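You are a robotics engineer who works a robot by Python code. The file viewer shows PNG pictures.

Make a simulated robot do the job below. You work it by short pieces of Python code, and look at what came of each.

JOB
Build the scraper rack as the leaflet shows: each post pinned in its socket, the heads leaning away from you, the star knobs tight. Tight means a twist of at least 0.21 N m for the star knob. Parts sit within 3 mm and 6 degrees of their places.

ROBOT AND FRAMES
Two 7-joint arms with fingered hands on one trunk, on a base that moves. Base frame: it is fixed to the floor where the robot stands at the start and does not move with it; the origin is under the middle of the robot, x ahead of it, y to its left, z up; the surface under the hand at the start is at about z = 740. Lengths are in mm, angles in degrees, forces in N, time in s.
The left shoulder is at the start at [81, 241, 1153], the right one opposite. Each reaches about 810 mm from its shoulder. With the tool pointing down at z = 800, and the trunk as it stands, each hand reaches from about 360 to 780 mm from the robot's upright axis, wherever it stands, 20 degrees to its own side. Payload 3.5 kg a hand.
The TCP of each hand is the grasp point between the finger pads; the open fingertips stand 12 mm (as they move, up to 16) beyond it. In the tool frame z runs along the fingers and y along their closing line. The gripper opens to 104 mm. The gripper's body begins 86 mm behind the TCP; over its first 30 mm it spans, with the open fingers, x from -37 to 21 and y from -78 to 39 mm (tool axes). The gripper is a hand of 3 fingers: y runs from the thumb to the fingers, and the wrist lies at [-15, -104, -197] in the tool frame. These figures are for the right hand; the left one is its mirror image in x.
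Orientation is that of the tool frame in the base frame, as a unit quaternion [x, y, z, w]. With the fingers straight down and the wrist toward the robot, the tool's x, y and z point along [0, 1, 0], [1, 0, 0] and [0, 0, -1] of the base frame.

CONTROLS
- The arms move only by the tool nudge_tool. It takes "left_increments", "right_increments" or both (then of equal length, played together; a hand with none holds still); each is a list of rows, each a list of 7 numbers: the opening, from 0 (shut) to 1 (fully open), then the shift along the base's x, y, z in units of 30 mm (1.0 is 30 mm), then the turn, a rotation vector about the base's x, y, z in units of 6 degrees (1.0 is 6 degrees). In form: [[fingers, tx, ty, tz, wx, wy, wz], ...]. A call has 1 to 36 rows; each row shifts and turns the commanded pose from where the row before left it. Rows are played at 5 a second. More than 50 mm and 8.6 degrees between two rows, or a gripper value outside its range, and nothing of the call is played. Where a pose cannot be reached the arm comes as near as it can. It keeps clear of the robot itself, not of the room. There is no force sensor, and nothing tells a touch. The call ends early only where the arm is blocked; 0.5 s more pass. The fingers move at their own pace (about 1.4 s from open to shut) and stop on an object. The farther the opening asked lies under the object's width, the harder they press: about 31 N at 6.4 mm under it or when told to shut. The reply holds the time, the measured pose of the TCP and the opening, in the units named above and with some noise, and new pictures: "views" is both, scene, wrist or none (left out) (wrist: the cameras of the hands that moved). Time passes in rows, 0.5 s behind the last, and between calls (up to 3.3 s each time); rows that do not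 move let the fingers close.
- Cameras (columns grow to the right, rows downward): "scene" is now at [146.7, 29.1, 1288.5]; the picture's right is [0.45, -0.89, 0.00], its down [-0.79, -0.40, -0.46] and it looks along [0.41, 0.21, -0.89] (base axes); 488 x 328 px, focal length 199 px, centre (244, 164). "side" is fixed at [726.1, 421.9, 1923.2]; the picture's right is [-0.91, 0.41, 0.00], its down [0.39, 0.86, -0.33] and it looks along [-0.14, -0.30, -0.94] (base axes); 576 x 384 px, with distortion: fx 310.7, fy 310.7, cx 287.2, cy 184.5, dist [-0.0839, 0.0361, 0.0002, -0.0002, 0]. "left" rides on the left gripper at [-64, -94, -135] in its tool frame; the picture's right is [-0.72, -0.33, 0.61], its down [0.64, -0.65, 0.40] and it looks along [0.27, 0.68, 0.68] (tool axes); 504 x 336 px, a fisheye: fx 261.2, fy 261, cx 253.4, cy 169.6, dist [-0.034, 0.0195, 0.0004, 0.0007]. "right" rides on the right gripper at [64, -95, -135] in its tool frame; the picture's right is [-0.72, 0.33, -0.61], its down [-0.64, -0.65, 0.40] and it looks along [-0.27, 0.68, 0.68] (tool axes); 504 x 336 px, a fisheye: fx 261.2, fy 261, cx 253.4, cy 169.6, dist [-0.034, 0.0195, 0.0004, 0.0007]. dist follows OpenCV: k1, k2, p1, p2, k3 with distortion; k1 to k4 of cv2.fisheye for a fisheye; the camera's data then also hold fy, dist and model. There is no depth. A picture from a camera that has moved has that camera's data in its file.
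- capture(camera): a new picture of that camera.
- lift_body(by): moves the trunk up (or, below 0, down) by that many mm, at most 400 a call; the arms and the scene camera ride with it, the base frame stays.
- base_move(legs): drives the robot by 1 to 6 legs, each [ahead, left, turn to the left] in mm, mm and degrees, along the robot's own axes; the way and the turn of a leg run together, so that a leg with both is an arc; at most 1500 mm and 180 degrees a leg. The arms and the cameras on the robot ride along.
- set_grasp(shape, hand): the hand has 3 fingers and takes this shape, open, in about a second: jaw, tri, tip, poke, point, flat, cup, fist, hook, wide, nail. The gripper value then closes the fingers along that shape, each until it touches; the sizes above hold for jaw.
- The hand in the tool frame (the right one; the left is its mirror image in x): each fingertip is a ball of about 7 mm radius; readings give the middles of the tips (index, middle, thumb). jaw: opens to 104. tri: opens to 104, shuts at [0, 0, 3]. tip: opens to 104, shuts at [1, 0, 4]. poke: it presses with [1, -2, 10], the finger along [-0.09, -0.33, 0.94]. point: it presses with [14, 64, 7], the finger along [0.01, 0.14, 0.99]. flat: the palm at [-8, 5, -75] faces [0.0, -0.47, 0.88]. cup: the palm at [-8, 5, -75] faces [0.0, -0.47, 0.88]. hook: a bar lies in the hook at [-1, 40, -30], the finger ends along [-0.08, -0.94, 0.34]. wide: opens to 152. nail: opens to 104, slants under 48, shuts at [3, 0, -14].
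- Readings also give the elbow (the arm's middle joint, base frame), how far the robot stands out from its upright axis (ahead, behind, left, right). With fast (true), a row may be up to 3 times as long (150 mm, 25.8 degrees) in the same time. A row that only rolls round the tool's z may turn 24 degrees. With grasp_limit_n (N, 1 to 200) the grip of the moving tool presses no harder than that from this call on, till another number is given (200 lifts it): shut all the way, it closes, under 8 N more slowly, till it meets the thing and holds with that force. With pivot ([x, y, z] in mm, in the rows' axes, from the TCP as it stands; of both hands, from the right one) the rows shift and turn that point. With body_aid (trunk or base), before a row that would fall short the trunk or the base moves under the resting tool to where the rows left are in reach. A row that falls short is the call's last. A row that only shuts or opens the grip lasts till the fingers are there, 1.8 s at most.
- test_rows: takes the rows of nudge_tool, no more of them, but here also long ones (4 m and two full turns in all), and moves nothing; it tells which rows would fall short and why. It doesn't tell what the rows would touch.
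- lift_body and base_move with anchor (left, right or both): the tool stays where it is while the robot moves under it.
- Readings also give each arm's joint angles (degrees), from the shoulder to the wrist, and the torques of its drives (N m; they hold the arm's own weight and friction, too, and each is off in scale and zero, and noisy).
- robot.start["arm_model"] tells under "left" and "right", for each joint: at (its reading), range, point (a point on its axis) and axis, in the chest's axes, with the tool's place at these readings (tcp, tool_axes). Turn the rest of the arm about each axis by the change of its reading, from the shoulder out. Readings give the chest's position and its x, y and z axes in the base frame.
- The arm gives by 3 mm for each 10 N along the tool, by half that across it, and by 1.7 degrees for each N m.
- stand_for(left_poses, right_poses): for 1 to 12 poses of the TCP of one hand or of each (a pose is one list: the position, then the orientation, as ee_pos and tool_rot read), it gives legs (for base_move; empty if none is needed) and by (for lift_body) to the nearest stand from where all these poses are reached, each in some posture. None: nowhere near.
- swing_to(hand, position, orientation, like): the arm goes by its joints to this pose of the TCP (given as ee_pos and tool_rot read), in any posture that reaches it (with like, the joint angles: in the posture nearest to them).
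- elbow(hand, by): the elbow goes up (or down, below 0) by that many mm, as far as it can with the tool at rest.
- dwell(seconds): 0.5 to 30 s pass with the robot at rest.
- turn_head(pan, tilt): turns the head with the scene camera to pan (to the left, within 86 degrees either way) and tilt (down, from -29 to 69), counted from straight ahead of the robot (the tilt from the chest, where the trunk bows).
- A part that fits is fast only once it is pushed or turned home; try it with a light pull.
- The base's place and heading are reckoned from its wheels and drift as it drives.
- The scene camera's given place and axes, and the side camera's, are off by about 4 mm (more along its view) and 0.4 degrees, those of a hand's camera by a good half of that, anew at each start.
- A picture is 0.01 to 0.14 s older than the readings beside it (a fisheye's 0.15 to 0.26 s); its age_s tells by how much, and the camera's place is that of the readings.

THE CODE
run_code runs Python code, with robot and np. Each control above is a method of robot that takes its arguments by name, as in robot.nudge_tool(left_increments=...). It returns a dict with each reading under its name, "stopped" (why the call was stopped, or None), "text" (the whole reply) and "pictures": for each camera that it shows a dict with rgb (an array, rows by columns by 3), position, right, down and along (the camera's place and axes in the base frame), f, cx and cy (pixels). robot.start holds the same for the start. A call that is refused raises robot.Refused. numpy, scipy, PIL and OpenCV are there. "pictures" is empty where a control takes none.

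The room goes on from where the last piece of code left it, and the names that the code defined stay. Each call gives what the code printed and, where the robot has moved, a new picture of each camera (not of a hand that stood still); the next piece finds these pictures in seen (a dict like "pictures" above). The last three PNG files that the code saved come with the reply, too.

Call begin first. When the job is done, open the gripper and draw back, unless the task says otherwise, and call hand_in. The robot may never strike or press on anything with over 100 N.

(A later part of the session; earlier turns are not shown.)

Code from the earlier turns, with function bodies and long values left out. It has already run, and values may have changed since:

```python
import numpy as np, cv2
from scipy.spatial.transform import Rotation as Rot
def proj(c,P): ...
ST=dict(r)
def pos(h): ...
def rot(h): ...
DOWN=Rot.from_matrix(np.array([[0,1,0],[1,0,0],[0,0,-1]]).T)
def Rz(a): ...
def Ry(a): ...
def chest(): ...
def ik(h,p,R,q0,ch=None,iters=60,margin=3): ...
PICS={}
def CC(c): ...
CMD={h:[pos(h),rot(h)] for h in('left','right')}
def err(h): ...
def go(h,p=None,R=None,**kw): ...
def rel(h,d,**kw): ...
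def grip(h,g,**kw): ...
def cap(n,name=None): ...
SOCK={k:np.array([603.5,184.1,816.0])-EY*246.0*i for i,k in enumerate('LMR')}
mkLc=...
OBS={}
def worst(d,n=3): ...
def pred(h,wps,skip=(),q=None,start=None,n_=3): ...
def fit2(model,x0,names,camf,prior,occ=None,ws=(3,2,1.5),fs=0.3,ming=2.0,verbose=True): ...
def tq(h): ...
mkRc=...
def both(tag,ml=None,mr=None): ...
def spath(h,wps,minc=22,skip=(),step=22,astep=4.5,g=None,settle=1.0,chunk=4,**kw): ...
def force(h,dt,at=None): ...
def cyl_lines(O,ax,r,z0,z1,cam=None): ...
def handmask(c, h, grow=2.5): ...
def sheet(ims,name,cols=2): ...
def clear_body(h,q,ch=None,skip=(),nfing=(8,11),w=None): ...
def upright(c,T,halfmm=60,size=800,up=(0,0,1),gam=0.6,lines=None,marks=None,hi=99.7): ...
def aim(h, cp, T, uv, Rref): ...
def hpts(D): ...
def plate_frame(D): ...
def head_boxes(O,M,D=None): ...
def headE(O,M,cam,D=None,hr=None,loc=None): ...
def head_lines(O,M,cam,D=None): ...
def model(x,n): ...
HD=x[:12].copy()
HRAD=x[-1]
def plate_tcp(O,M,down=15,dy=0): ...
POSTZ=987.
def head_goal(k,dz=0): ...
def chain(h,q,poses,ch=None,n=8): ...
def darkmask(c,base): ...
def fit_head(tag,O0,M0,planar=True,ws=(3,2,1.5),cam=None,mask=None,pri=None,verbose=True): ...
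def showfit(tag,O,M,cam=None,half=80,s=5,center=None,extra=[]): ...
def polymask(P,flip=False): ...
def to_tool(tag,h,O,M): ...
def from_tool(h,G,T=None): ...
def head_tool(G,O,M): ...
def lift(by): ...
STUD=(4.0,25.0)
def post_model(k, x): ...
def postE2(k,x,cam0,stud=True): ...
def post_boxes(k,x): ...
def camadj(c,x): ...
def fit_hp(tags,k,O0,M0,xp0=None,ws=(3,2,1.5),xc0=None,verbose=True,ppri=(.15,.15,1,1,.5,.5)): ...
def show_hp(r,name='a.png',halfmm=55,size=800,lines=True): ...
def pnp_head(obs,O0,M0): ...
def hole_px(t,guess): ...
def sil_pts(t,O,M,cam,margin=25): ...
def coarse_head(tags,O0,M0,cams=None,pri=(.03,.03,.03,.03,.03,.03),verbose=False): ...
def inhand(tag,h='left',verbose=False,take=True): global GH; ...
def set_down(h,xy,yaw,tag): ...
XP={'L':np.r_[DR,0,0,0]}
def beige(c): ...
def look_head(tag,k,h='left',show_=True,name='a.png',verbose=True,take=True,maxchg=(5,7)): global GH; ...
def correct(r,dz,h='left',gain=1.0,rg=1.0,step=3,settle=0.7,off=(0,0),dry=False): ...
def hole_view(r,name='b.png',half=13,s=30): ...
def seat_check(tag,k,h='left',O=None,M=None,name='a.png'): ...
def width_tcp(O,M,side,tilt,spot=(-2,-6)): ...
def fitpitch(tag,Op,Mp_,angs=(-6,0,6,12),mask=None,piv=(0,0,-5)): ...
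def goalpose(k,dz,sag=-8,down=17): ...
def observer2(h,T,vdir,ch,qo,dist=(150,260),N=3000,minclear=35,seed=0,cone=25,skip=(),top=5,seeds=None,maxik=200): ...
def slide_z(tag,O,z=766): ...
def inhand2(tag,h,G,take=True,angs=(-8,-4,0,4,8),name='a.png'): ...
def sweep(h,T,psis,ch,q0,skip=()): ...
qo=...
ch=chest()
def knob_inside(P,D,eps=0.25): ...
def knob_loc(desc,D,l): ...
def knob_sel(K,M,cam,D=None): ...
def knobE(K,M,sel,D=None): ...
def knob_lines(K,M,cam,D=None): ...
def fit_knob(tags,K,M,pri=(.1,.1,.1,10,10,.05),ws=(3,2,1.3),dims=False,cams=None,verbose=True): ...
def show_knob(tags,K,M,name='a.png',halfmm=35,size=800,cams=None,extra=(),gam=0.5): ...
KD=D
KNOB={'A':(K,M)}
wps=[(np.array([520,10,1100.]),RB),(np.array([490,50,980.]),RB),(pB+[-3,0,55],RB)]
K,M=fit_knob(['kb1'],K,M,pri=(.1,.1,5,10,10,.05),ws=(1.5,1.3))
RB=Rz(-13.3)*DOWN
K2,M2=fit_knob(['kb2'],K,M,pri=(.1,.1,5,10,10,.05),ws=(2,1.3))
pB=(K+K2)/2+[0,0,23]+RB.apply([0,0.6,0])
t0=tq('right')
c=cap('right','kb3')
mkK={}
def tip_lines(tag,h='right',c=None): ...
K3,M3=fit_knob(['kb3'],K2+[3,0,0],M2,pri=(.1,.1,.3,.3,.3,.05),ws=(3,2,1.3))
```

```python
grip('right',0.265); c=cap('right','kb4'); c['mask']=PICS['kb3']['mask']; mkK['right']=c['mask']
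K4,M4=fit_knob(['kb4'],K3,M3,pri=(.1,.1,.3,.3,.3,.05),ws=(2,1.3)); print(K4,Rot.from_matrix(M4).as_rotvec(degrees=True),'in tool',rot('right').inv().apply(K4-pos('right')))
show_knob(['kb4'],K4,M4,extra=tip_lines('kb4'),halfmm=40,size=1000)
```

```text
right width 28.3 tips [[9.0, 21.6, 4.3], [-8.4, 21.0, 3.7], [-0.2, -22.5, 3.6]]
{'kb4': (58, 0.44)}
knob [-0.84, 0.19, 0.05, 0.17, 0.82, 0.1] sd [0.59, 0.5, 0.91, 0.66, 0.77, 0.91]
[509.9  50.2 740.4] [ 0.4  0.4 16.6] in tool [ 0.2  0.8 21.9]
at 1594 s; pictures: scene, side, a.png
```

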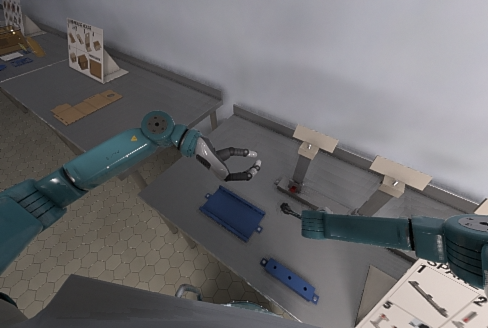

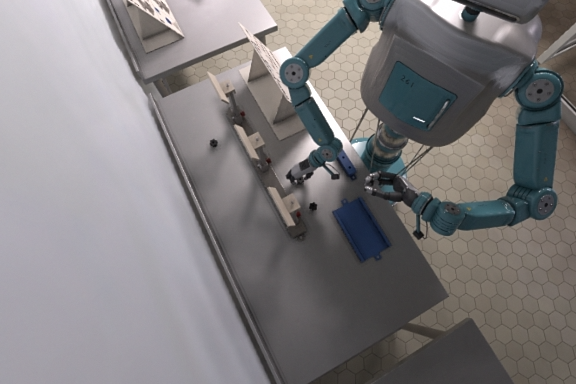

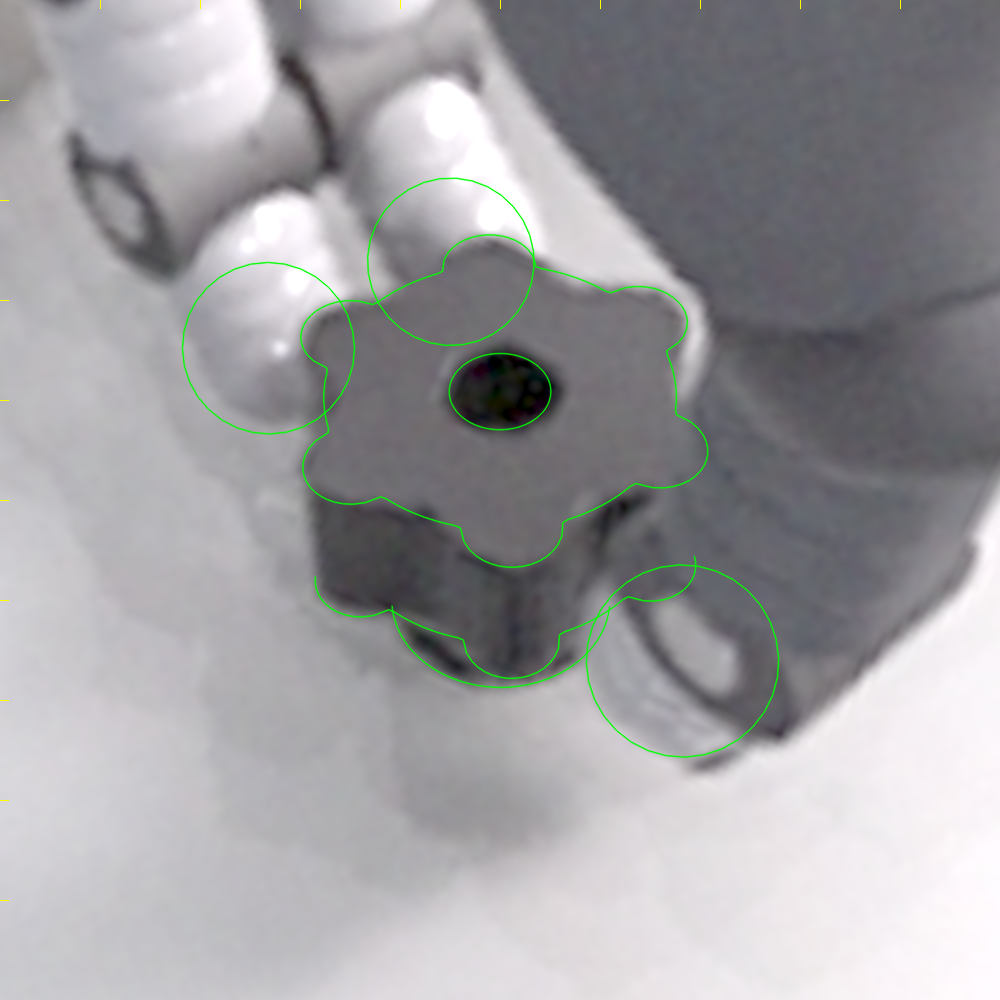

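```python
grip('right',0.225)
def knob_in(tag,h='right',G=None,name='a.png',take=True):
    global GK
    G=GK if G is None else G
    if take: cap(h,tag)
    PICS[tag]['mask']=mkK[h]; K,M=fit_knob([tag],*from_tool(h,G,PICS[tag]['T'][h]),pri=(.3,.3,.3,.3,.3,.05),ws=(2.5,1.8,1.3),verbose=False); G2=to_tool(tag,h,K,M)
    print(tag,len(fit2.obs[tag]),'in tool',G2[0],'axis in tool',np.degrees(G2[1][:2,2]),'yaw',(np.degrees(np.arctan2(G2[1][1,0],G2[1][0,0]))%60).round(1),'tips',ST[h+'_fingertips'])
    if name: show_knob([tag],K,M,name=name,extra=tip_lines(tag,h),halfmm=40,size=800)
    GK=G2; return K,M
GK=to_tool('kb4','right',K4,M4); knob_in('kb5',name=None)
rel('right',[0,0,15],step=5,free=False); K,M=knob_in('kb6'); print(K)
```

```text
right width 24.5 tips [[10.0, 19.5, 4.5], [-8.5, 19.4, 3.9], [-0.8, -20.7, 2.5]]
kb5 56 in tool [ 0.1 -0.  21.7] axis in tool [0.8 0.2] yaw 1.8 tips [[10.0, 19.5, 4.5], [-8.5, 19.4, 3.9], [-0.8, -20.7, 2.5]]
kb6 59 in tool [ 0.3  0.4 21.8] axis in tool [ 0.4 -0.3] yaw 2.0 tips [[8.8, 19.1, 3.3], [-8.5, 19.4, 3.9], [-0.6, -21.1, 3.0]]
[509.5  49.7 754.7]
at 1597 s; pictures: scene, right, side, a.png
```

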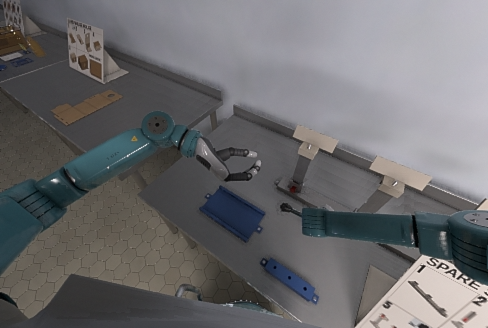

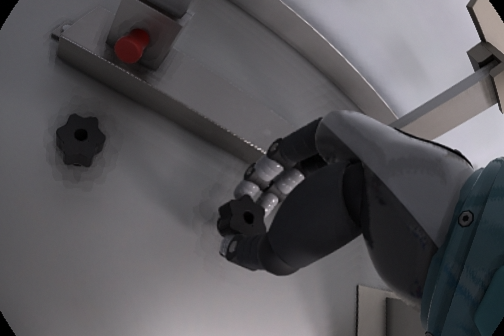

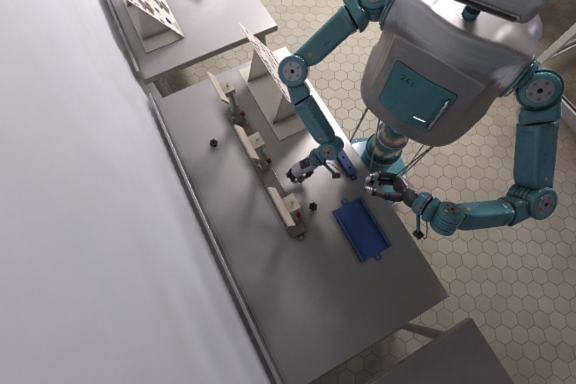

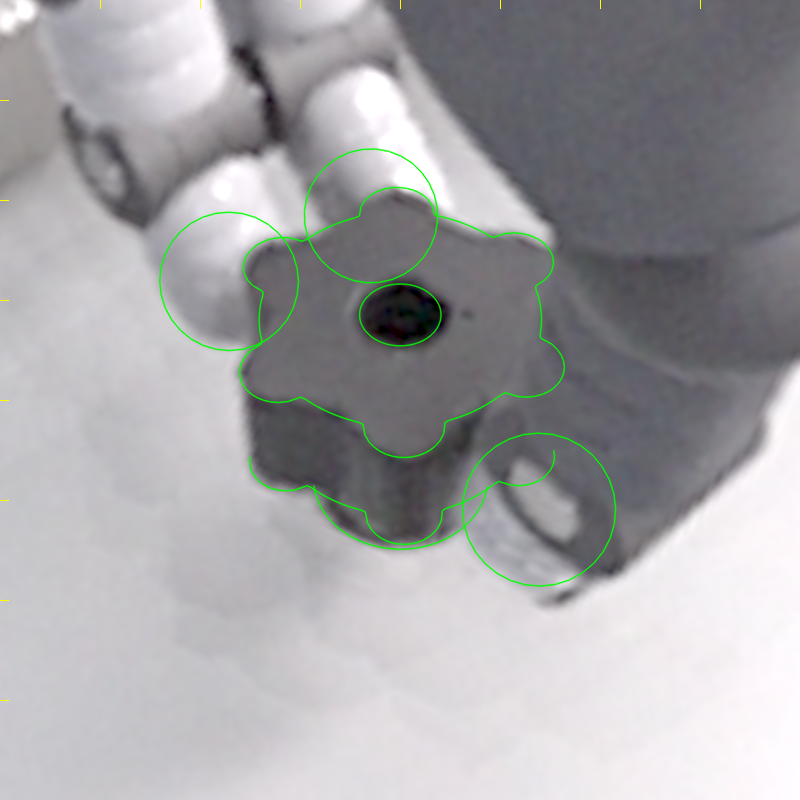

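```python
rel('right',[0,0,-12],step=5,free=False)
grip('right',0.186); knob_in('kb7',name=None)
rel('right',[0,0,20],step=6,free=False); K,M=knob_in('kb8'); print(K)
```

```text
right width 22.8 tips [[10.3, 19.3, 4.4], [-7.7, 19.4, 3.8], [-0.1, -19.4, 3.9]]
kb7 56 in tool [ 1.   0.7 21.8] axis in tool [-0.6  1.4] yaw 2.6 tips [[10.3, 19.3, 4.4], [-7.7, 19.4, 3.8], [-0.1, -19.4, 3.9]]
kb8 56 in tool [ 0.8  0.6 21.6] axis in tool [0.5 0.9] yaw 1.8 tips [[8.8, 18.5, 3.7], [-9.4, 17.4, 3.9], [-0.5, -20.1, 3.1]]
[510.7  51.1 763.7]
at 1603 s; pictures: scene, right, side, a.png
```

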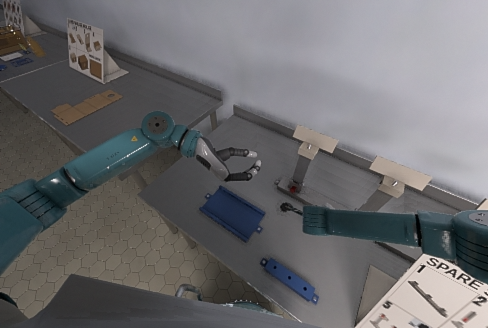

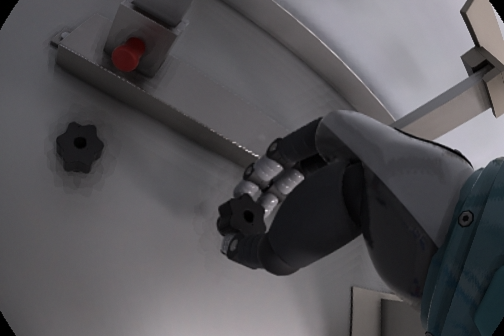

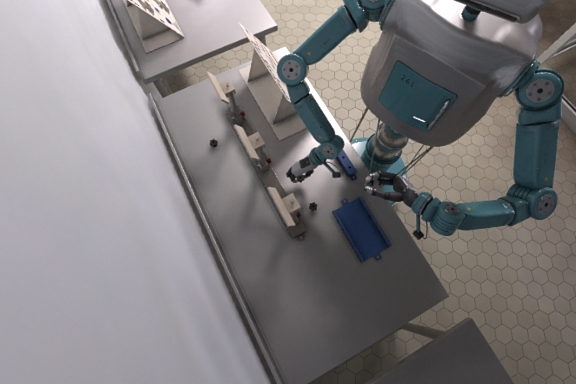

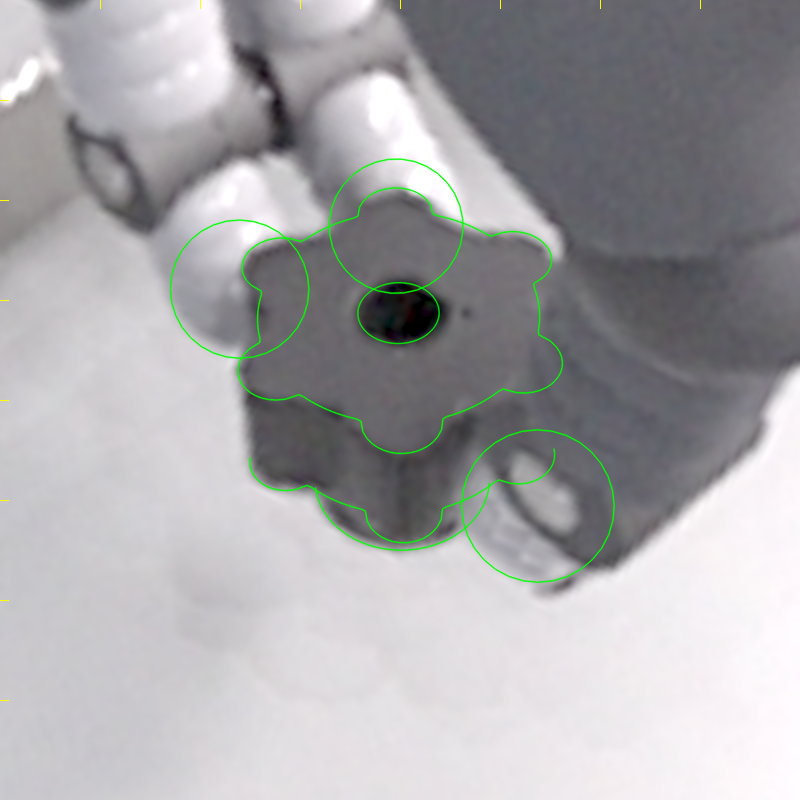

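```python
OBS.pop('kB',None)
SM=np.array([*SOCK['M'][:2],POSTZ+24.3])
wps=[(np.array([490,50,900.]),RB),(np.array([490,45,1090.]),RB),(np.array([540,-10,1100.]),Rz(60)*DOWN),(SM+[0,0,65],Rz(150)*DOWN)]
print(pred('right',wps))
spath('right',wps,minc=25,step=22,astep=6,chunk=4)
K,M=knob_in('kb9',name=None); print(K)
ch=chest(); qo,e=ik('right',SM+[0,0,20],Rz(10)*DOWN,[70,71,-76,115,52,-59,49],ch)
cands=observer2('left',SM,[0.9,-0.42,-0.15],ch,qo,dist=(130,200),cone=22,N=9000,maxik=120,minclear=40,seeds=[[65,-12,-77,67,-77,24,3],[60,-7,-98,70,-139,23,8]],top=8)
```

```text
({'headM': 24, 'postM': 45, 'table': 65}, 0, [92, 45, -89, 55, 124, -102, -110])
Traceback (most recent call last):
  File "code295", line 5, in <module>
    spath('right',wps,minc=25,step=22,astep=6,chunk=4)
    ~~~~~^^^^^^^^^^^^^^^^^^^^^^^^^^^^^^^^^^^^^^^^^^^^^
  File "code63", line 6, in spath
    if min(w[0].values())<minc: raise RuntimeError('pred clearance %s'%(w,))
                                ^^^^^^^^^^^^^^^^^^^^^^^^^^^^^^^^^^^^^^^^^^^^
RuntimeError: pred clearance ({'headM': 24, 'postM': 45, 'table': 65}, 0, [92, 45, -89, 55, 124, -102, -110])
at 1603 s; pictures: none, as the robot has not moved
```

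```python
spath('right',wps,minc=15,step=22,astep=6,chunk=4)
K,M=knob_in('kb9',name=None); print(K)
ch=chest(); qo,e=ik('right',SM+[0,0,20],Rz(10)*DOWN,[70,71,-76,115,52,-59,49],ch)
cands=observer2('left',SM,[0.9,-0.42,-0.15],ch,qo,dist=(130,200),cone=22,N=9000,maxik=120,minclear=40,seeds=[[65,-12,-77,67,-77,24,3],[60,-7,-98,70,-139,23,8]],top=8)
```

```text
right clear {'headM': 22, 'postM': 43, 'arm': 63} q [94.5, 45.1, -96.7, 55.1, 128.2, -99.6, -111.5]
kb9 56 in tool [ 0.8  0.4 22. ] axis in tool [ 1.4 -0. ] yaw 2.1 tips [[9.0, 18.6, 3.6], [-8.4, 18.4, 3.9], [-0.3, -20.4, 2.9]]
[ 617.   -62.  1052.1]
212 12
38 [520.3 -66.4 905.1] {'d': 197, 'ang': 5, 'v': [0.87, -0.48, -0.11], 'uv': array([423.,  89.]), 'cl': {'postM': 63, 'headM': 84, 'sockM': 87}, 'q': array([  39.,  -13.,  -77.,   56., -156.,   19.,  -53.]), 'z': [0.34, -0.93, -0.15]}
38 [520.3 -66.4 905.1] {'d': 197, 'ang': 5, 'v': [0.87, -0.48, -0.11], 'uv': array([423.,  89.]), 'cl': {'postM': 63, 'headM': 84, 'sockM': 87}, 'q': array([  39.,  -13.,  -76.,   56., -156.,   19.,  -53.]), 'z': [0.34, -0.93, -0.15]}
39 [521.7 -88.8 947.4] {'d': 186, 'ang': 11, 'v': [0.79, -0.56, -0.24], 'uv': array([420., 143.]), 'cl': {'headM': 68, 'postM': 72, 'leaf': 77}, 'q': array([  54.,  -13.,  -95.,   62., -149.,   21.,   -2.]), 'z': [0.48, -0.87, 0.03]}
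39 [521.7 -88.8 947.4] {'d': 186, 'ang': 11, 'v': [0.79, -0.56, -0.24], 'uv': array([420., 143.]), 'cl': {'headM': 68, 'postM': 72, 'leaf': 77}, 'q': array([  57.,  -14.,  -99.,   62., -151.,   20.,    5.]), 'z': [0.48, -0.87, 0.03]}
42 [524.2 -91.7 945.9] {'d': 196, 'ang': 10, 'v': [0.82, -0.56, -0.11], 'uv': array([404., 127.]), 'cl': {'headM': 64, 'postM': 67, 'leaf': 77}, 'q': array([  43.,  -14.,  -84.,   54., -149.,    8.,  -25.]), 'z': [0.43, -0.88, 0.18]}
42 [524.2 -91.7 945.9] {'d': 196, 'ang': 10, 'v': [0.82, -0.56, -0.11], 'uv': array([404., 127.]), 'cl': {'headM': 64, 'postM': 67, 'leaf': 77}, 'q': array([  45.,  -14.,  -87.,   54., -156.,    7.,  -16.]), 'z': [0.43, -0.88, 0.18]}
45 [ 511.7 -107.9  970.7] {'d': 191, 'ang': 10, 'v': [0.81, -0.52, -0.27], 'uv': array([418., 131.]), 'cl': {'leaf': 51, 'arm': 72, 'headM': 75}, 'q': array([  53.,  -14.,  -93.,   67., -150.,   23.,    9.]), 'z': [0.55, -0.83, 0.11]}
45 [ 511.7 -107.9  970.7] {'d': 191, 'ang': 10, 'v': [0.81, -0.52, -0.27], 'uv': array([418., 131.]), 'cl': {'leaf': 51, 'arm': 72, 'headM': 75}, 'q': array([  54.,  -14.,  -94.,   67., -150.,   23.,   11.]), 'z': [0.55, -0.83, 0.11]}
at 1618 s; pictures: scene, right, side
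```

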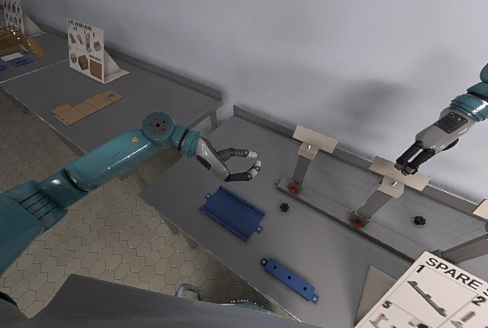

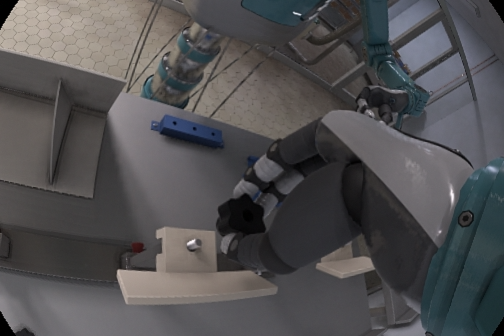

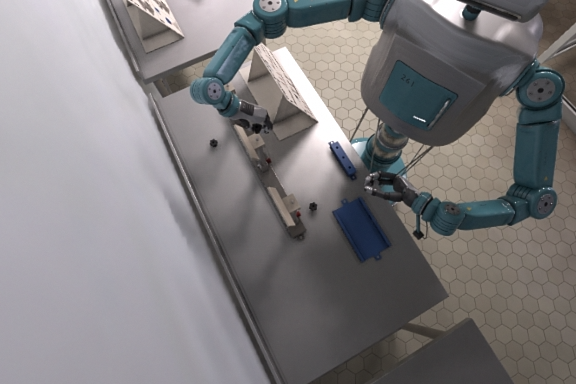

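```python
cands=observer2('left',SM,[0.7,-0.7,-0.12],ch,qo,dist=(125,180),cone=22,N=12000,maxik=150,minclear=38,seeds=[[60,-7,-98,70,-139,23,8]],top=8)
for p,R,d in cands[:5]:
    print(pred('left',[(p+[-70,60,20],R),(p,R)]))
```

```text
393 1
46 [ 656.5   38.9 1076.8] {'d': 175, 'ang': 5, 'v': [0.77, -0.63, -0.12], 'uv': array([423., 114.]), 'cl': {'headM': 38, 'arm': 43, 'headL': 48}, 'q': array([ 53., -15., -67.,  52.,  76.,  13., -62.]), 'z': [0.9, -0.12, -0.43]}
({'arm': 36, 'headM': 38, 'headL': 41}, 0, [54, -15, -69, 52, -100, -14, 116])
at 1618 s; pictures: none, as the robot has not moved
```

```python
qo,e=ik('right',SM+[0,0,20],Rz(20)*DOWN,[70,71,-76,115,52,-59,49],ch)
cands=observer2('left',SM,[0.7,-0.7,-0.15],ch,qo,dist=(140,200),cone=25,N=12000,maxik=400,minclear=38,seeds=[[45,-12,-78,53,-84,22,-85]],top=8)
for p,R,d in cands[:5]:
    print(pred('left',[(p+[-70,60,20],R),(p,R)]))
```

```text
720 109
30 [ 522.5 -102.   981.3] {'d': 182, 'ang': 1, 'v': [0.71, -0.69, -0.14], 'uv': array([401., 136.]), 'cl': {'leaf': 61, 'headM': 64, 'postM': 76}, 'q': array([ 45., -15., -78.,  54., -84.,  18., -72.]), 'z': [0.44, -0.84, 0.31]}
31 [520.3 -89.7 946.2] {'d': 168, 'ang': 8, 'v': [0.71, -0.65, -0.28], 'uv': array([423., 122.]), 'cl': {'headM': 71, 'postM': 73, 'leaf': 76}, 'q': array([  56.,  -15.,  -92.,   54., -100.,   22.,  -57.]), 'z': [0.29, -0.96, 0.0]}
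31 [ 515.5 -102.9  964.3] {'d': 168, 'ang': 4, 'v': [0.7, -0.68, -0.23], 'uv': array([420., 119.]), 'cl': {'leaf': 59, 'headM': 73, 'postM': 82}, 'q': array([ 55., -15., -90.,  52., -79.,  20., -70.]), 'z': [0.32, -0.94, 0.16]}
33 [ 501.1 -100.2  962.7] {'d': 178, 'ang': 1, 'v': [0.71, -0.69, -0.13], 'uv': array([420.,  95.]), 'cl': {'leaf': 54, 'headL': 84, 'headM': 86}, 'q': array([ 46., -15., -77.,  49., -72.,  28., -98.]), 'z': [0.21, -0.94, 0.25]}
33 [519.  -82.6 940.3] {'d': 174, 'ang': 9, 'v': [0.73, -0.62, -0.28], 'uv': array([418., 111.]), 'cl': {'postM': 70, 'headM': 73, 'arm': 81}, 'q': array([  57.,  -14.,  -94.,   55., -107.,   20.,  -55.]), 'z': [0.27, -0.96, -0.04]}
33 [533.5 -69.1 945. ] {'d': 186, 'ang': 3, 'v': [0.68, -0.71, -0.2], 'uv': array([420., 212.]), 'cl': {'headM': 60, 'postM': 61, 'headL': 81}, 'q': array([  51.,  -13.,  -85.,   61., -133.,   28.,  -15.]), 'z': [0.56, -0.83, 0.02]}
33 [527.5 -69.6 954.2] {'d': 197, 'ang': 1, 'v': [0.69, -0.7, -0.17], 'uv': array([413., 204.]), 'cl': {'headM': 62, 'postM': 67, 'arm': 79}, 'q': array([  48.,  -11.,  -82.,   64., -132.,   25.,  -16.]), 'z': [0.57, -0.82, 0.09]}
34 [534.8 -98.6 998.5] {'d': 188, 'ang': 1, 'v': [0.71, -0.69, -0.14], 'uv': array([396., 202.]), 'cl': {'arm': 53, 'headM': 55, 'leaf': 58}, 'q': array([  50.,  -14.,  -83.,   64., -121.,   20.,    6.]), 'z': [0.74, -0.65, 0.2]}
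({'leaf': 59, 'headM': 64, 'postM': 76}, 0, [43, -15, -75, 54, -88, 19, -71])
({'headM': 71, 'postM': 73, 'leaf': 76}, 0, [49, -15, -78, 54, -111, 30, -61])
({'leaf': 59, 'headM': 72, 'postM': 81}, 0, [45, -16, -73, 52, -98, 30, -70])
({'leaf': 54, 'headL': 83, 'headM': 86}, 0, [39, -17, -64, 49, -88, 35, -96])
({'postM': 70, 'headM': 73, 'leaf': 82}, 0, [49, -14, -80, 55, -116, 27, -62])
at 1618 s; pictures: none, as the robot has not moved
```

```python
pO,RO,_=cands[2]
spath('left',[(pO+[-70,120,30],RO),(pO+[-20,30,5],RO),(pO,RO)],minc=35,step=20,chunk=3)
both('s1'); PICS['s1r']['mask']=mkRc|mkK['right']; PICS['s1l']['mask']=mkLc|handmask(PICS['s1l'],'right')
XP['M']=np.array([2.,-3,-1,-0.2,0,0]); C,Ms,top,Mp=post_model('M',XP['M']); O,M=coarse_head(['s1l','s1r'],top+Mp[:,2]*(HD[4]+1),Mp@Ry(4).as_matrix()); print(O-top)
XP['M'][:2]+=(O-top)[:2]-[1,0]
r=fit_hp(['s1r','s1l'],'M',O,M,xp0=XP['M'],ws=(3,2,1.3)); show_hp(r,'a.png',halfmm=75)
```

```text
left clear {'leaf': 61, 'headM': 71, 'postM': 79} q [50.1, -16.0, -81.5, 51.2, -88.6, 25.2, -69.7]
[1.8 0.4 6.3]
{'s1r': (157, 0.47), 's1l': (370, 0.32)}
ceiling hole - post top [0.64, -0.06, 1.15] rot [-0.   3.8 -0.5] | post [ 1.4 -2.9 -1.1 -0.   2.2  0.1] cams [0.1, 0.1, -0.1, 0.0, -0.1, 0.0, 0.0, 0.0, 1.0, -0.0, 0.0, -0.0]
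at 1630 s; pictures: scene, left, side, a.png
```

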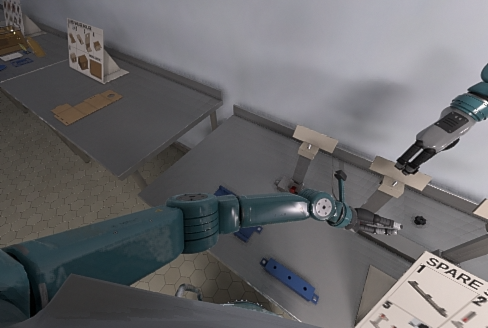

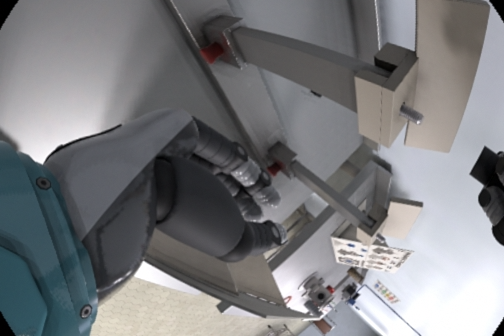

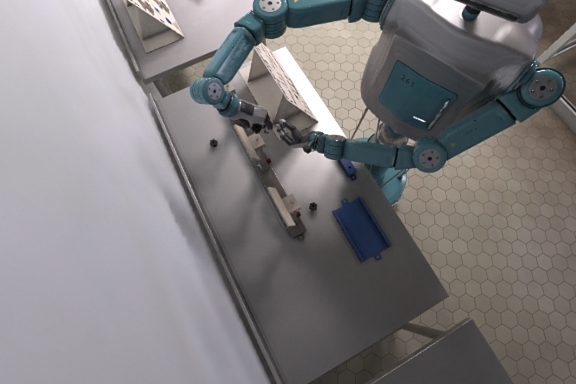

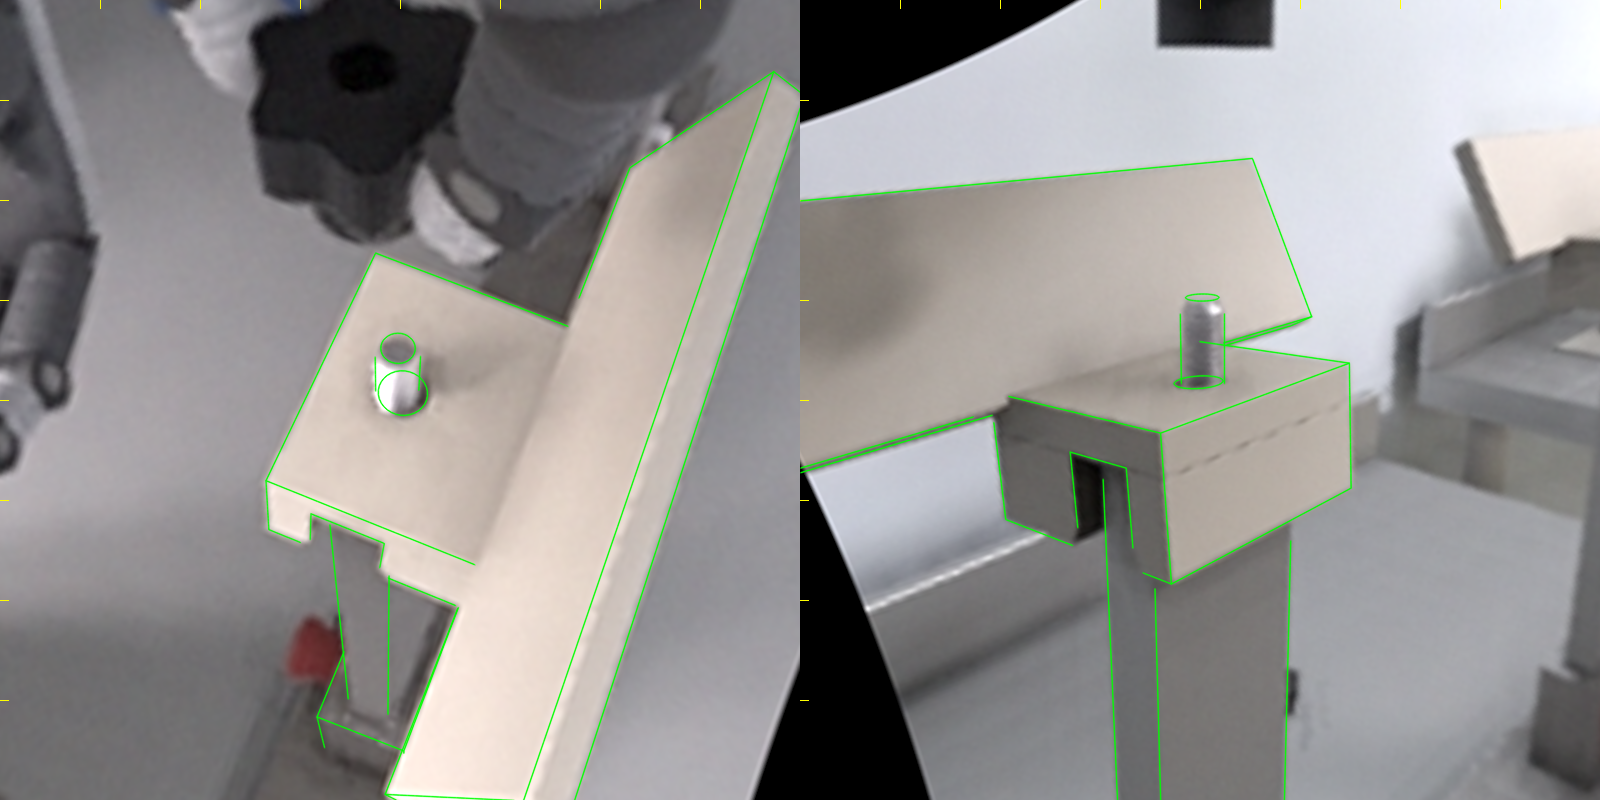

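```python
HP={'M':r}; XP['M']=r['xp'].copy()
def blob(c,P,rad):
    m=np.zeros((336,504),np.uint8); cc=CC(c)
    for p in np.atleast_2d(P):
        uv=proj(cc,p)[0]; cv2.circle(m,(int(uv[0]),int(uv[1])),int(rad*261/np.linalg.norm(p-cc['position'])*1.12+2),1,-1)
    return m>0
def look_knob(tag,k,h='right',held=True,K0=None,name='a.png',take=True,halfmm=40,verbose=False):
    global GK
    o='left' if h=='right' else 'right'; th,to=tag+h[0],tag+o[0]
    if take: both(tag); PICS[to]['tips_'+h]=np.array(ST[h+'_fingertips'])
    Kp,Mp_=from_tool(h,GK,PICS[th]['T'][h]) if K0 is None else K0
    kb=lambda t:blob(PICS[t],Kp+Mp_[:,2]*19,19)|blob(PICS[t],Kp+Mp_[:,2]*6,12)
    own={'right':mkRc,'left':mkLc}; hm=handmask(PICS[to],h)>0
    PICS[th]['mask']=own[h]|mkK[h]|kb(th)|(handmask(PICS[th],h)>0); PICS[to]['mask']=own[o]|hm|kb(to)
    r=fit_hp([th,to],k,HP[k]['O'],HP[k]['M'],xp0=XP[k],ws=(2.5,1.8,1.3),verbose=verbose); nh=[len(fit2.obs[t]) for t in(th,to)]
    PICS[th]['mask']=mkK[h]; PICS[to]['mask']=own[o]|(handmask(PICS[to],h,grow=0)>0)
    K,M=fit_knob([th,to],Kp,Mp_,pri=(.2,.2,.2,.2,.2,.05),ws=(3,2,1.3),cams=r['cams'],verbose=verbose); nk=[len(fit2.obs[t]) for t in(th,to)]
    tip=r['top']+r['Mp'][:,2]*STUD[1]; d=r['Mp'].T@(K-tip); tilt=np.degrees(r['Mp'].T@M[:,2])[:2]; yaw=np.degrees(np.arctan2(M[1,0],M[0,0]))
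    r.update(K=K,MK=M,tip=tip,dk=d,tilt=tilt,yaw=yaw,gap=(K-r['O'])@r['M'][:,2]); G=to_tool(th,h,K,M)
    print(tag,'n',nh,nk,'knob-tip',d.round(2).tolist(),'tilt',tilt.round(1).tolist(),'yaw %.1f gap %.2f'%(yaw%60,r['gap']),'| head',np.round(r['d'],1).tolist(),np.round(r['rv'],1).tolist(),'| tip',tip.round(1).tolist(),'in tool',G[0].round(1).tolist())
    if held: GK=G
    if name:
        ims=[]
        for t in (th,to):
            c=r['cams'][t]; L=knob_lines(K,M,c['position'])+cyl_lines(tip,r['Mp'][:,2],3,0,0)[:1]+cyl_lines(r['O'],r['M'][:,2],HRAD,0,0)[:1]
            ims.append(upright(c,tip+[0,0,2],halfmm=halfmm,size=800,lines=L,gam=0.6)[0])
        sheet(ims,name,2)
    return r
def knob_to(r,dz,h='right',gain=1.0,rg=0.0,step=3,settle=0.7):
    p,R=CMD[h]; Rc=Rot.from_rotvec(np.cross(r['MK'][:,2],r['Mp'][:,2])*rg); piv=p+(r['K']-pos(h))
    d=r['Mp']@np.array([-r['dk'][0]*gain,-r['dk'][1]*gain,dz-r['dk'][2]])
    go(h,piv+Rc.apply(p-piv)+d,Rc*R,step=step,astep=1.8,free=False,check=False,settle=settle)
tip=r['top']+r['Mp'][:,2]*25; K,M=from_tool('right',GK); print(tip,K)
rel('right',tip+[0,0,9]-K,step=6)
r=look_knob('s2','M',verbose=True)
```

```text
[ 622.1  -64.1 1010.9] [ 617.   -62.2 1051.9]
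{'s2r': (147, 0.54), 's2l': (344, 0.29)}
ceiling hole - post top [0.23, 0.36, 1.94] rot [-0.1  4.4 -0.6] | post [ 1.4 -3.3 -1.1  0.   2.3  0.1] cams [0.1, 0.3, -0.3, 0.0, -0.0, -0.0, -0.1, -0.1, 1.4, -0.0, -0.0, -0.0]
{'s2r': (54, 0.4), 's2l': (38, 0.27)}
knob [0.23, -0.23, 0.08, -1.23, -0.05, -0.73] sd [0.25, 0.23, 0.11, 0.62, 0.68, 0.96]
s2 n [147, 344] [54, 38] knob-tip [-0.88, -0.62, 11.51] tilt [-1.4, 0.0] yaw 57.3 gap 26.75 | head [0.2, 0.4, 1.9] [-0.1, 4.4, -0.6] | tip [622.2, -64.4, 1010.9] in tool [0.8, 0.1, 21.9]
at 1632 s; pictures: scene, right, side, a.png
```

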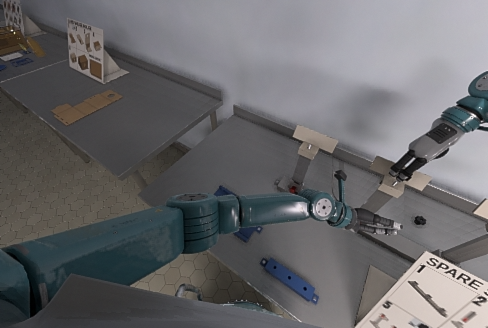

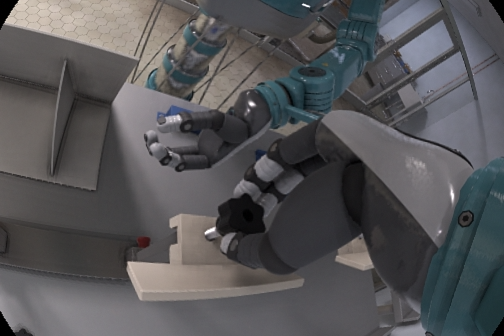

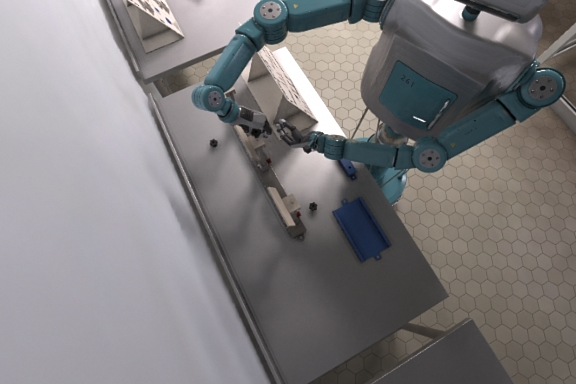

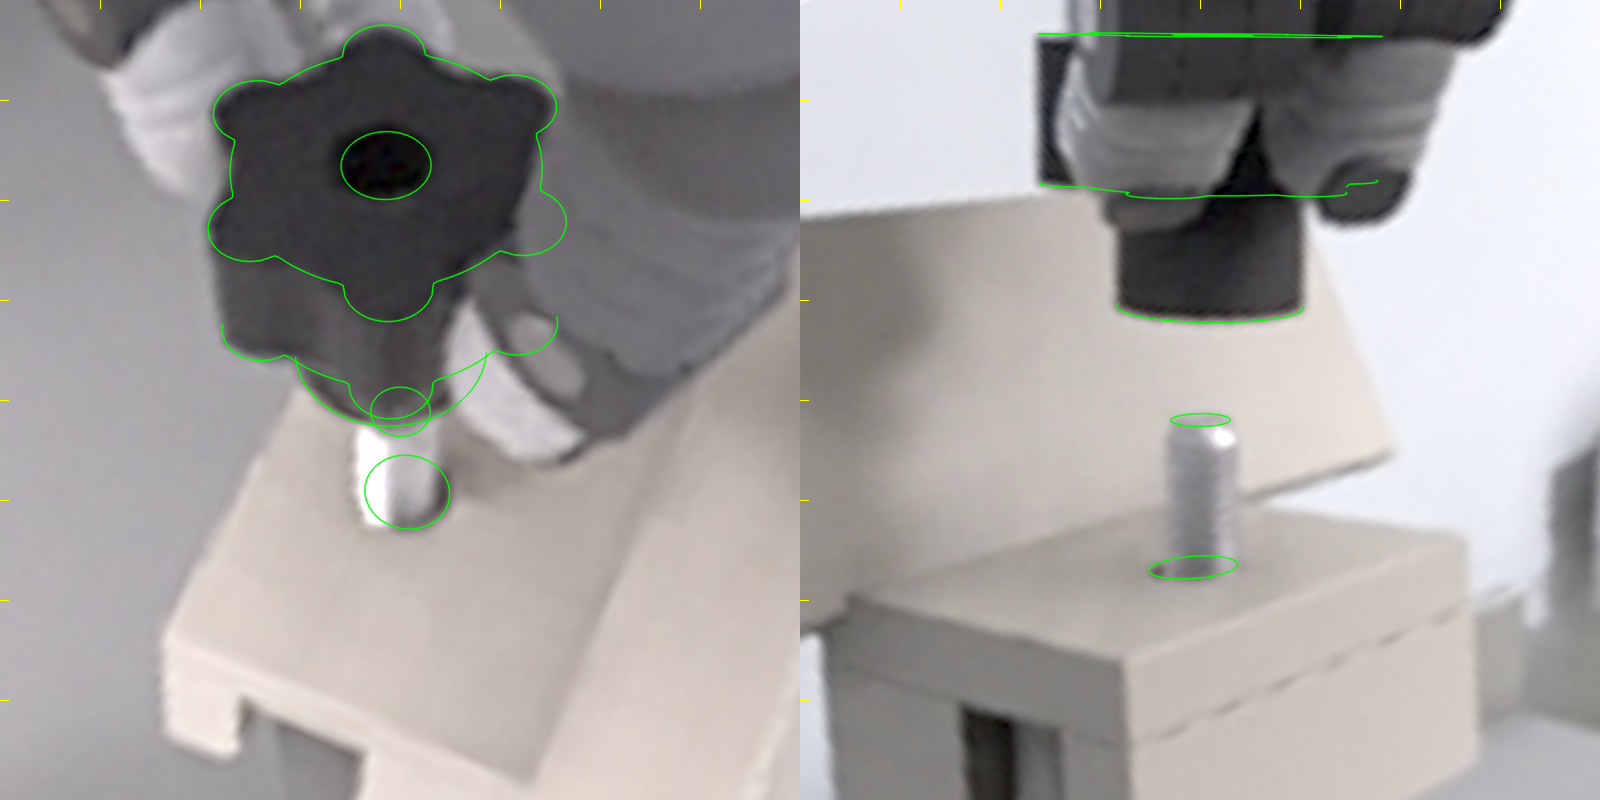

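```python
knob_to(r,3,gain=0.9,rg=0.5); r=look_knob('s3','M',name=None)
for i in range(2):
    if np.hypot(*r['dk'][:2])>0.7:
        knob_to(r,2.5,gain=0.7); r=look_knob('s3%d'%i,'M',name=None)
r=look_knob('s4','M')
```

```text
s3 n [140, 341] [56, 28] knob-tip [-0.89, 0.36, 2.79] tilt [-0.6, -0.6] yaw 57.5 gap 18.44 | head [0.2, 0.4, 1.6] [-0.2, 4.3, -0.6] | tip [622.6, -64.3, 1010.9] in tool [1.5, 0.4, 21.5]
s30 n [129, 346] [56, 26] knob-tip [0.37, 0.23, 2.46] tilt [-0.6, -0.4] yaw 57.6 gap 18.55 | head [0.1, 0.4, 1.2] [-0.2, 4.2, -0.6] | tip [622.4, -64.0, 1010.8] in tool [1.7, 0.0, 21.8]
s4 n [131, 343] [56, 27] knob-tip [0.42, 0.16, 2.47] tilt [-0.6, -0.4] yaw 57.6 gap 18.55 | head [0.2, 0.4, 1.2] [-0.2, 4.3, -0.6] | tip [622.3, -63.9, 1010.8] in tool [1.7, -0.0, 21.8]
at 1635 s; pictures: scene, right, side, a.png
```

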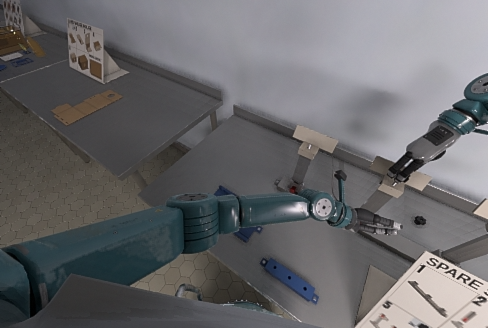

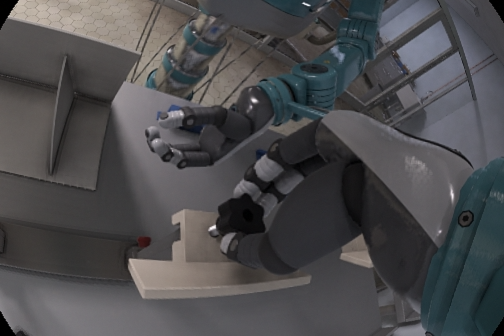

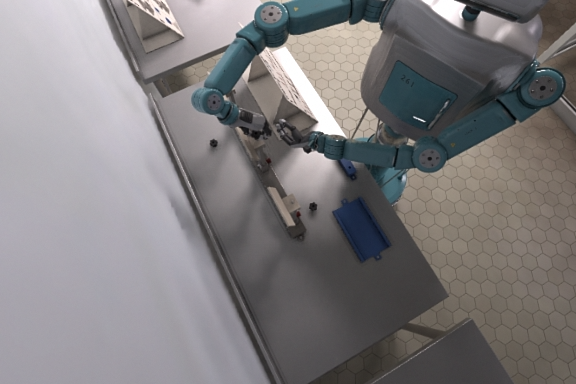

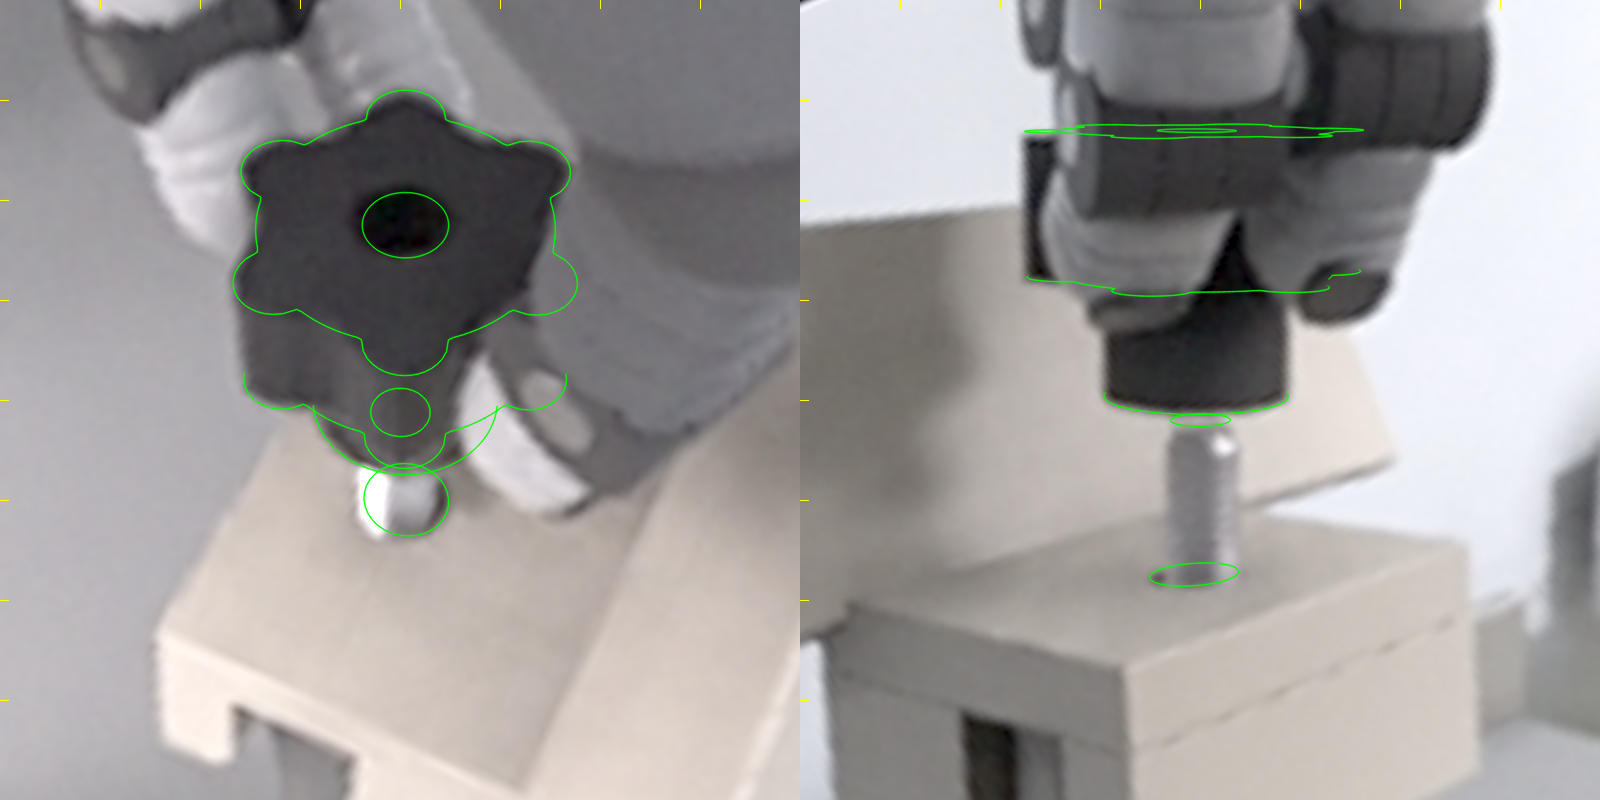

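```python
rel('right',[-0.5,-0.4,-1],step=1,free=False,check=False); t0=tq('right'); z0=CMD['right'][0][2]
for i in range(6):
    rel('right',[0,0,-1.5],step=1,free=False,check=False,settle=0.6); F=force('right',tq('right')-t0)
    print('cmd',round(CMD['right'][0][2]-z0,1),'F',F); r=look_knob('s5%d'%i,'M',name=None)
    if np.linalg.norm(F)>2.5: break
r=look_knob('s6','M')
```

```text
cmd -1.5 F [ 0.1 -0.1  0.2]
s50 n [133, 340] [56, 25] knob-tip [-0.53, -0.27, 0.65] tilt [-0.8, -2.1] yaw 55.6 gap 16.38 | head [0.2, 0.4, 1.5] [-0.1, 4.3, -0.7] | tip [622.3, -64.5, 1010.9] in tool [0.8, 0.8, 22.0]
cmd -3.0 F [0.  0.1 0.2]
s51 n [143, 325] [57, 24] knob-tip [-0.73, -0.3, -1.75] tilt [-1.0, 0.6] yaw 59.2 gap 13.97 | head [0.1, 0.4, 1.5] [-0.2, 4.3, -0.6] | tip [622.3, -64.2, 1010.8] in tool [1.8, -0.2, 21.2]
cmd -4.5 F [ 0.2 -0.   0.5]
s52 n [136, 330] [52, 25] knob-tip [-0.24, -0.63, -3.78] tilt [-1.5, 0.2] yaw 57.4 gap 12.78 | head [0.2, 0.3, 0.7] [-0.2, 4.2, -0.8] | tip [622.1, -64.3, 1010.8] in tool [1.6, 0.1, 20.8]
cmd -6.0 F [-0.   0.   0.1]
s53 n [135, 338] [54, 32] knob-tip [-0.52, -0.2, -4.23] tilt [-1.3, 0.4] yaw 57.3 gap 11.80 | head [0.0, 0.4, 1.3] [0.0, 4.3, -0.7] | tip [622.1, -64.5, 1010.9] in tool [1.1, 0.6, 22.1]
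cmd -7.5 F [0.  0.1 0.1]
s54 n [133, 325] [52, 20] knob-tip [-0.51, -0.36, -6.77] tilt [-1.2, 0.2] yaw 57.3 gap 9.60 | head [0.1, 0.3, 0.9] [-0.0, 4.3, -0.8] | tip [622.3, -63.9, 1010.9] in tool [2.4, 0.4, 21.9]
cmd -9.0 F [-0.2  0.2 -0.1]
s55 n [138, 318] [50, 22] knob-tip [0.35, -0.02, -8.17] tilt [-1.5, 0.2] yaw 57.3 gap 8.15 | head [0.3, 0.1, 1.0] [-0.4, 4.1, -0.7] | tip [622.2, -64.0, 1010.8] in tool [1.8, -0.1, 21.3]
s6 n [135, 316] [51, 22] knob-tip [0.3, 0.06, -8.21] tilt [-1.6, 0.3] yaw 57.2 gap 8.17 | head [0.3, 0.2, 1.0] [-0.3, 4.2, -0.7] | tip [622.2, -64.0, 1010.8] in tool [1.8, -0.1, 21.3]
at 1644 s; pictures: scene, right, side, a.png
```

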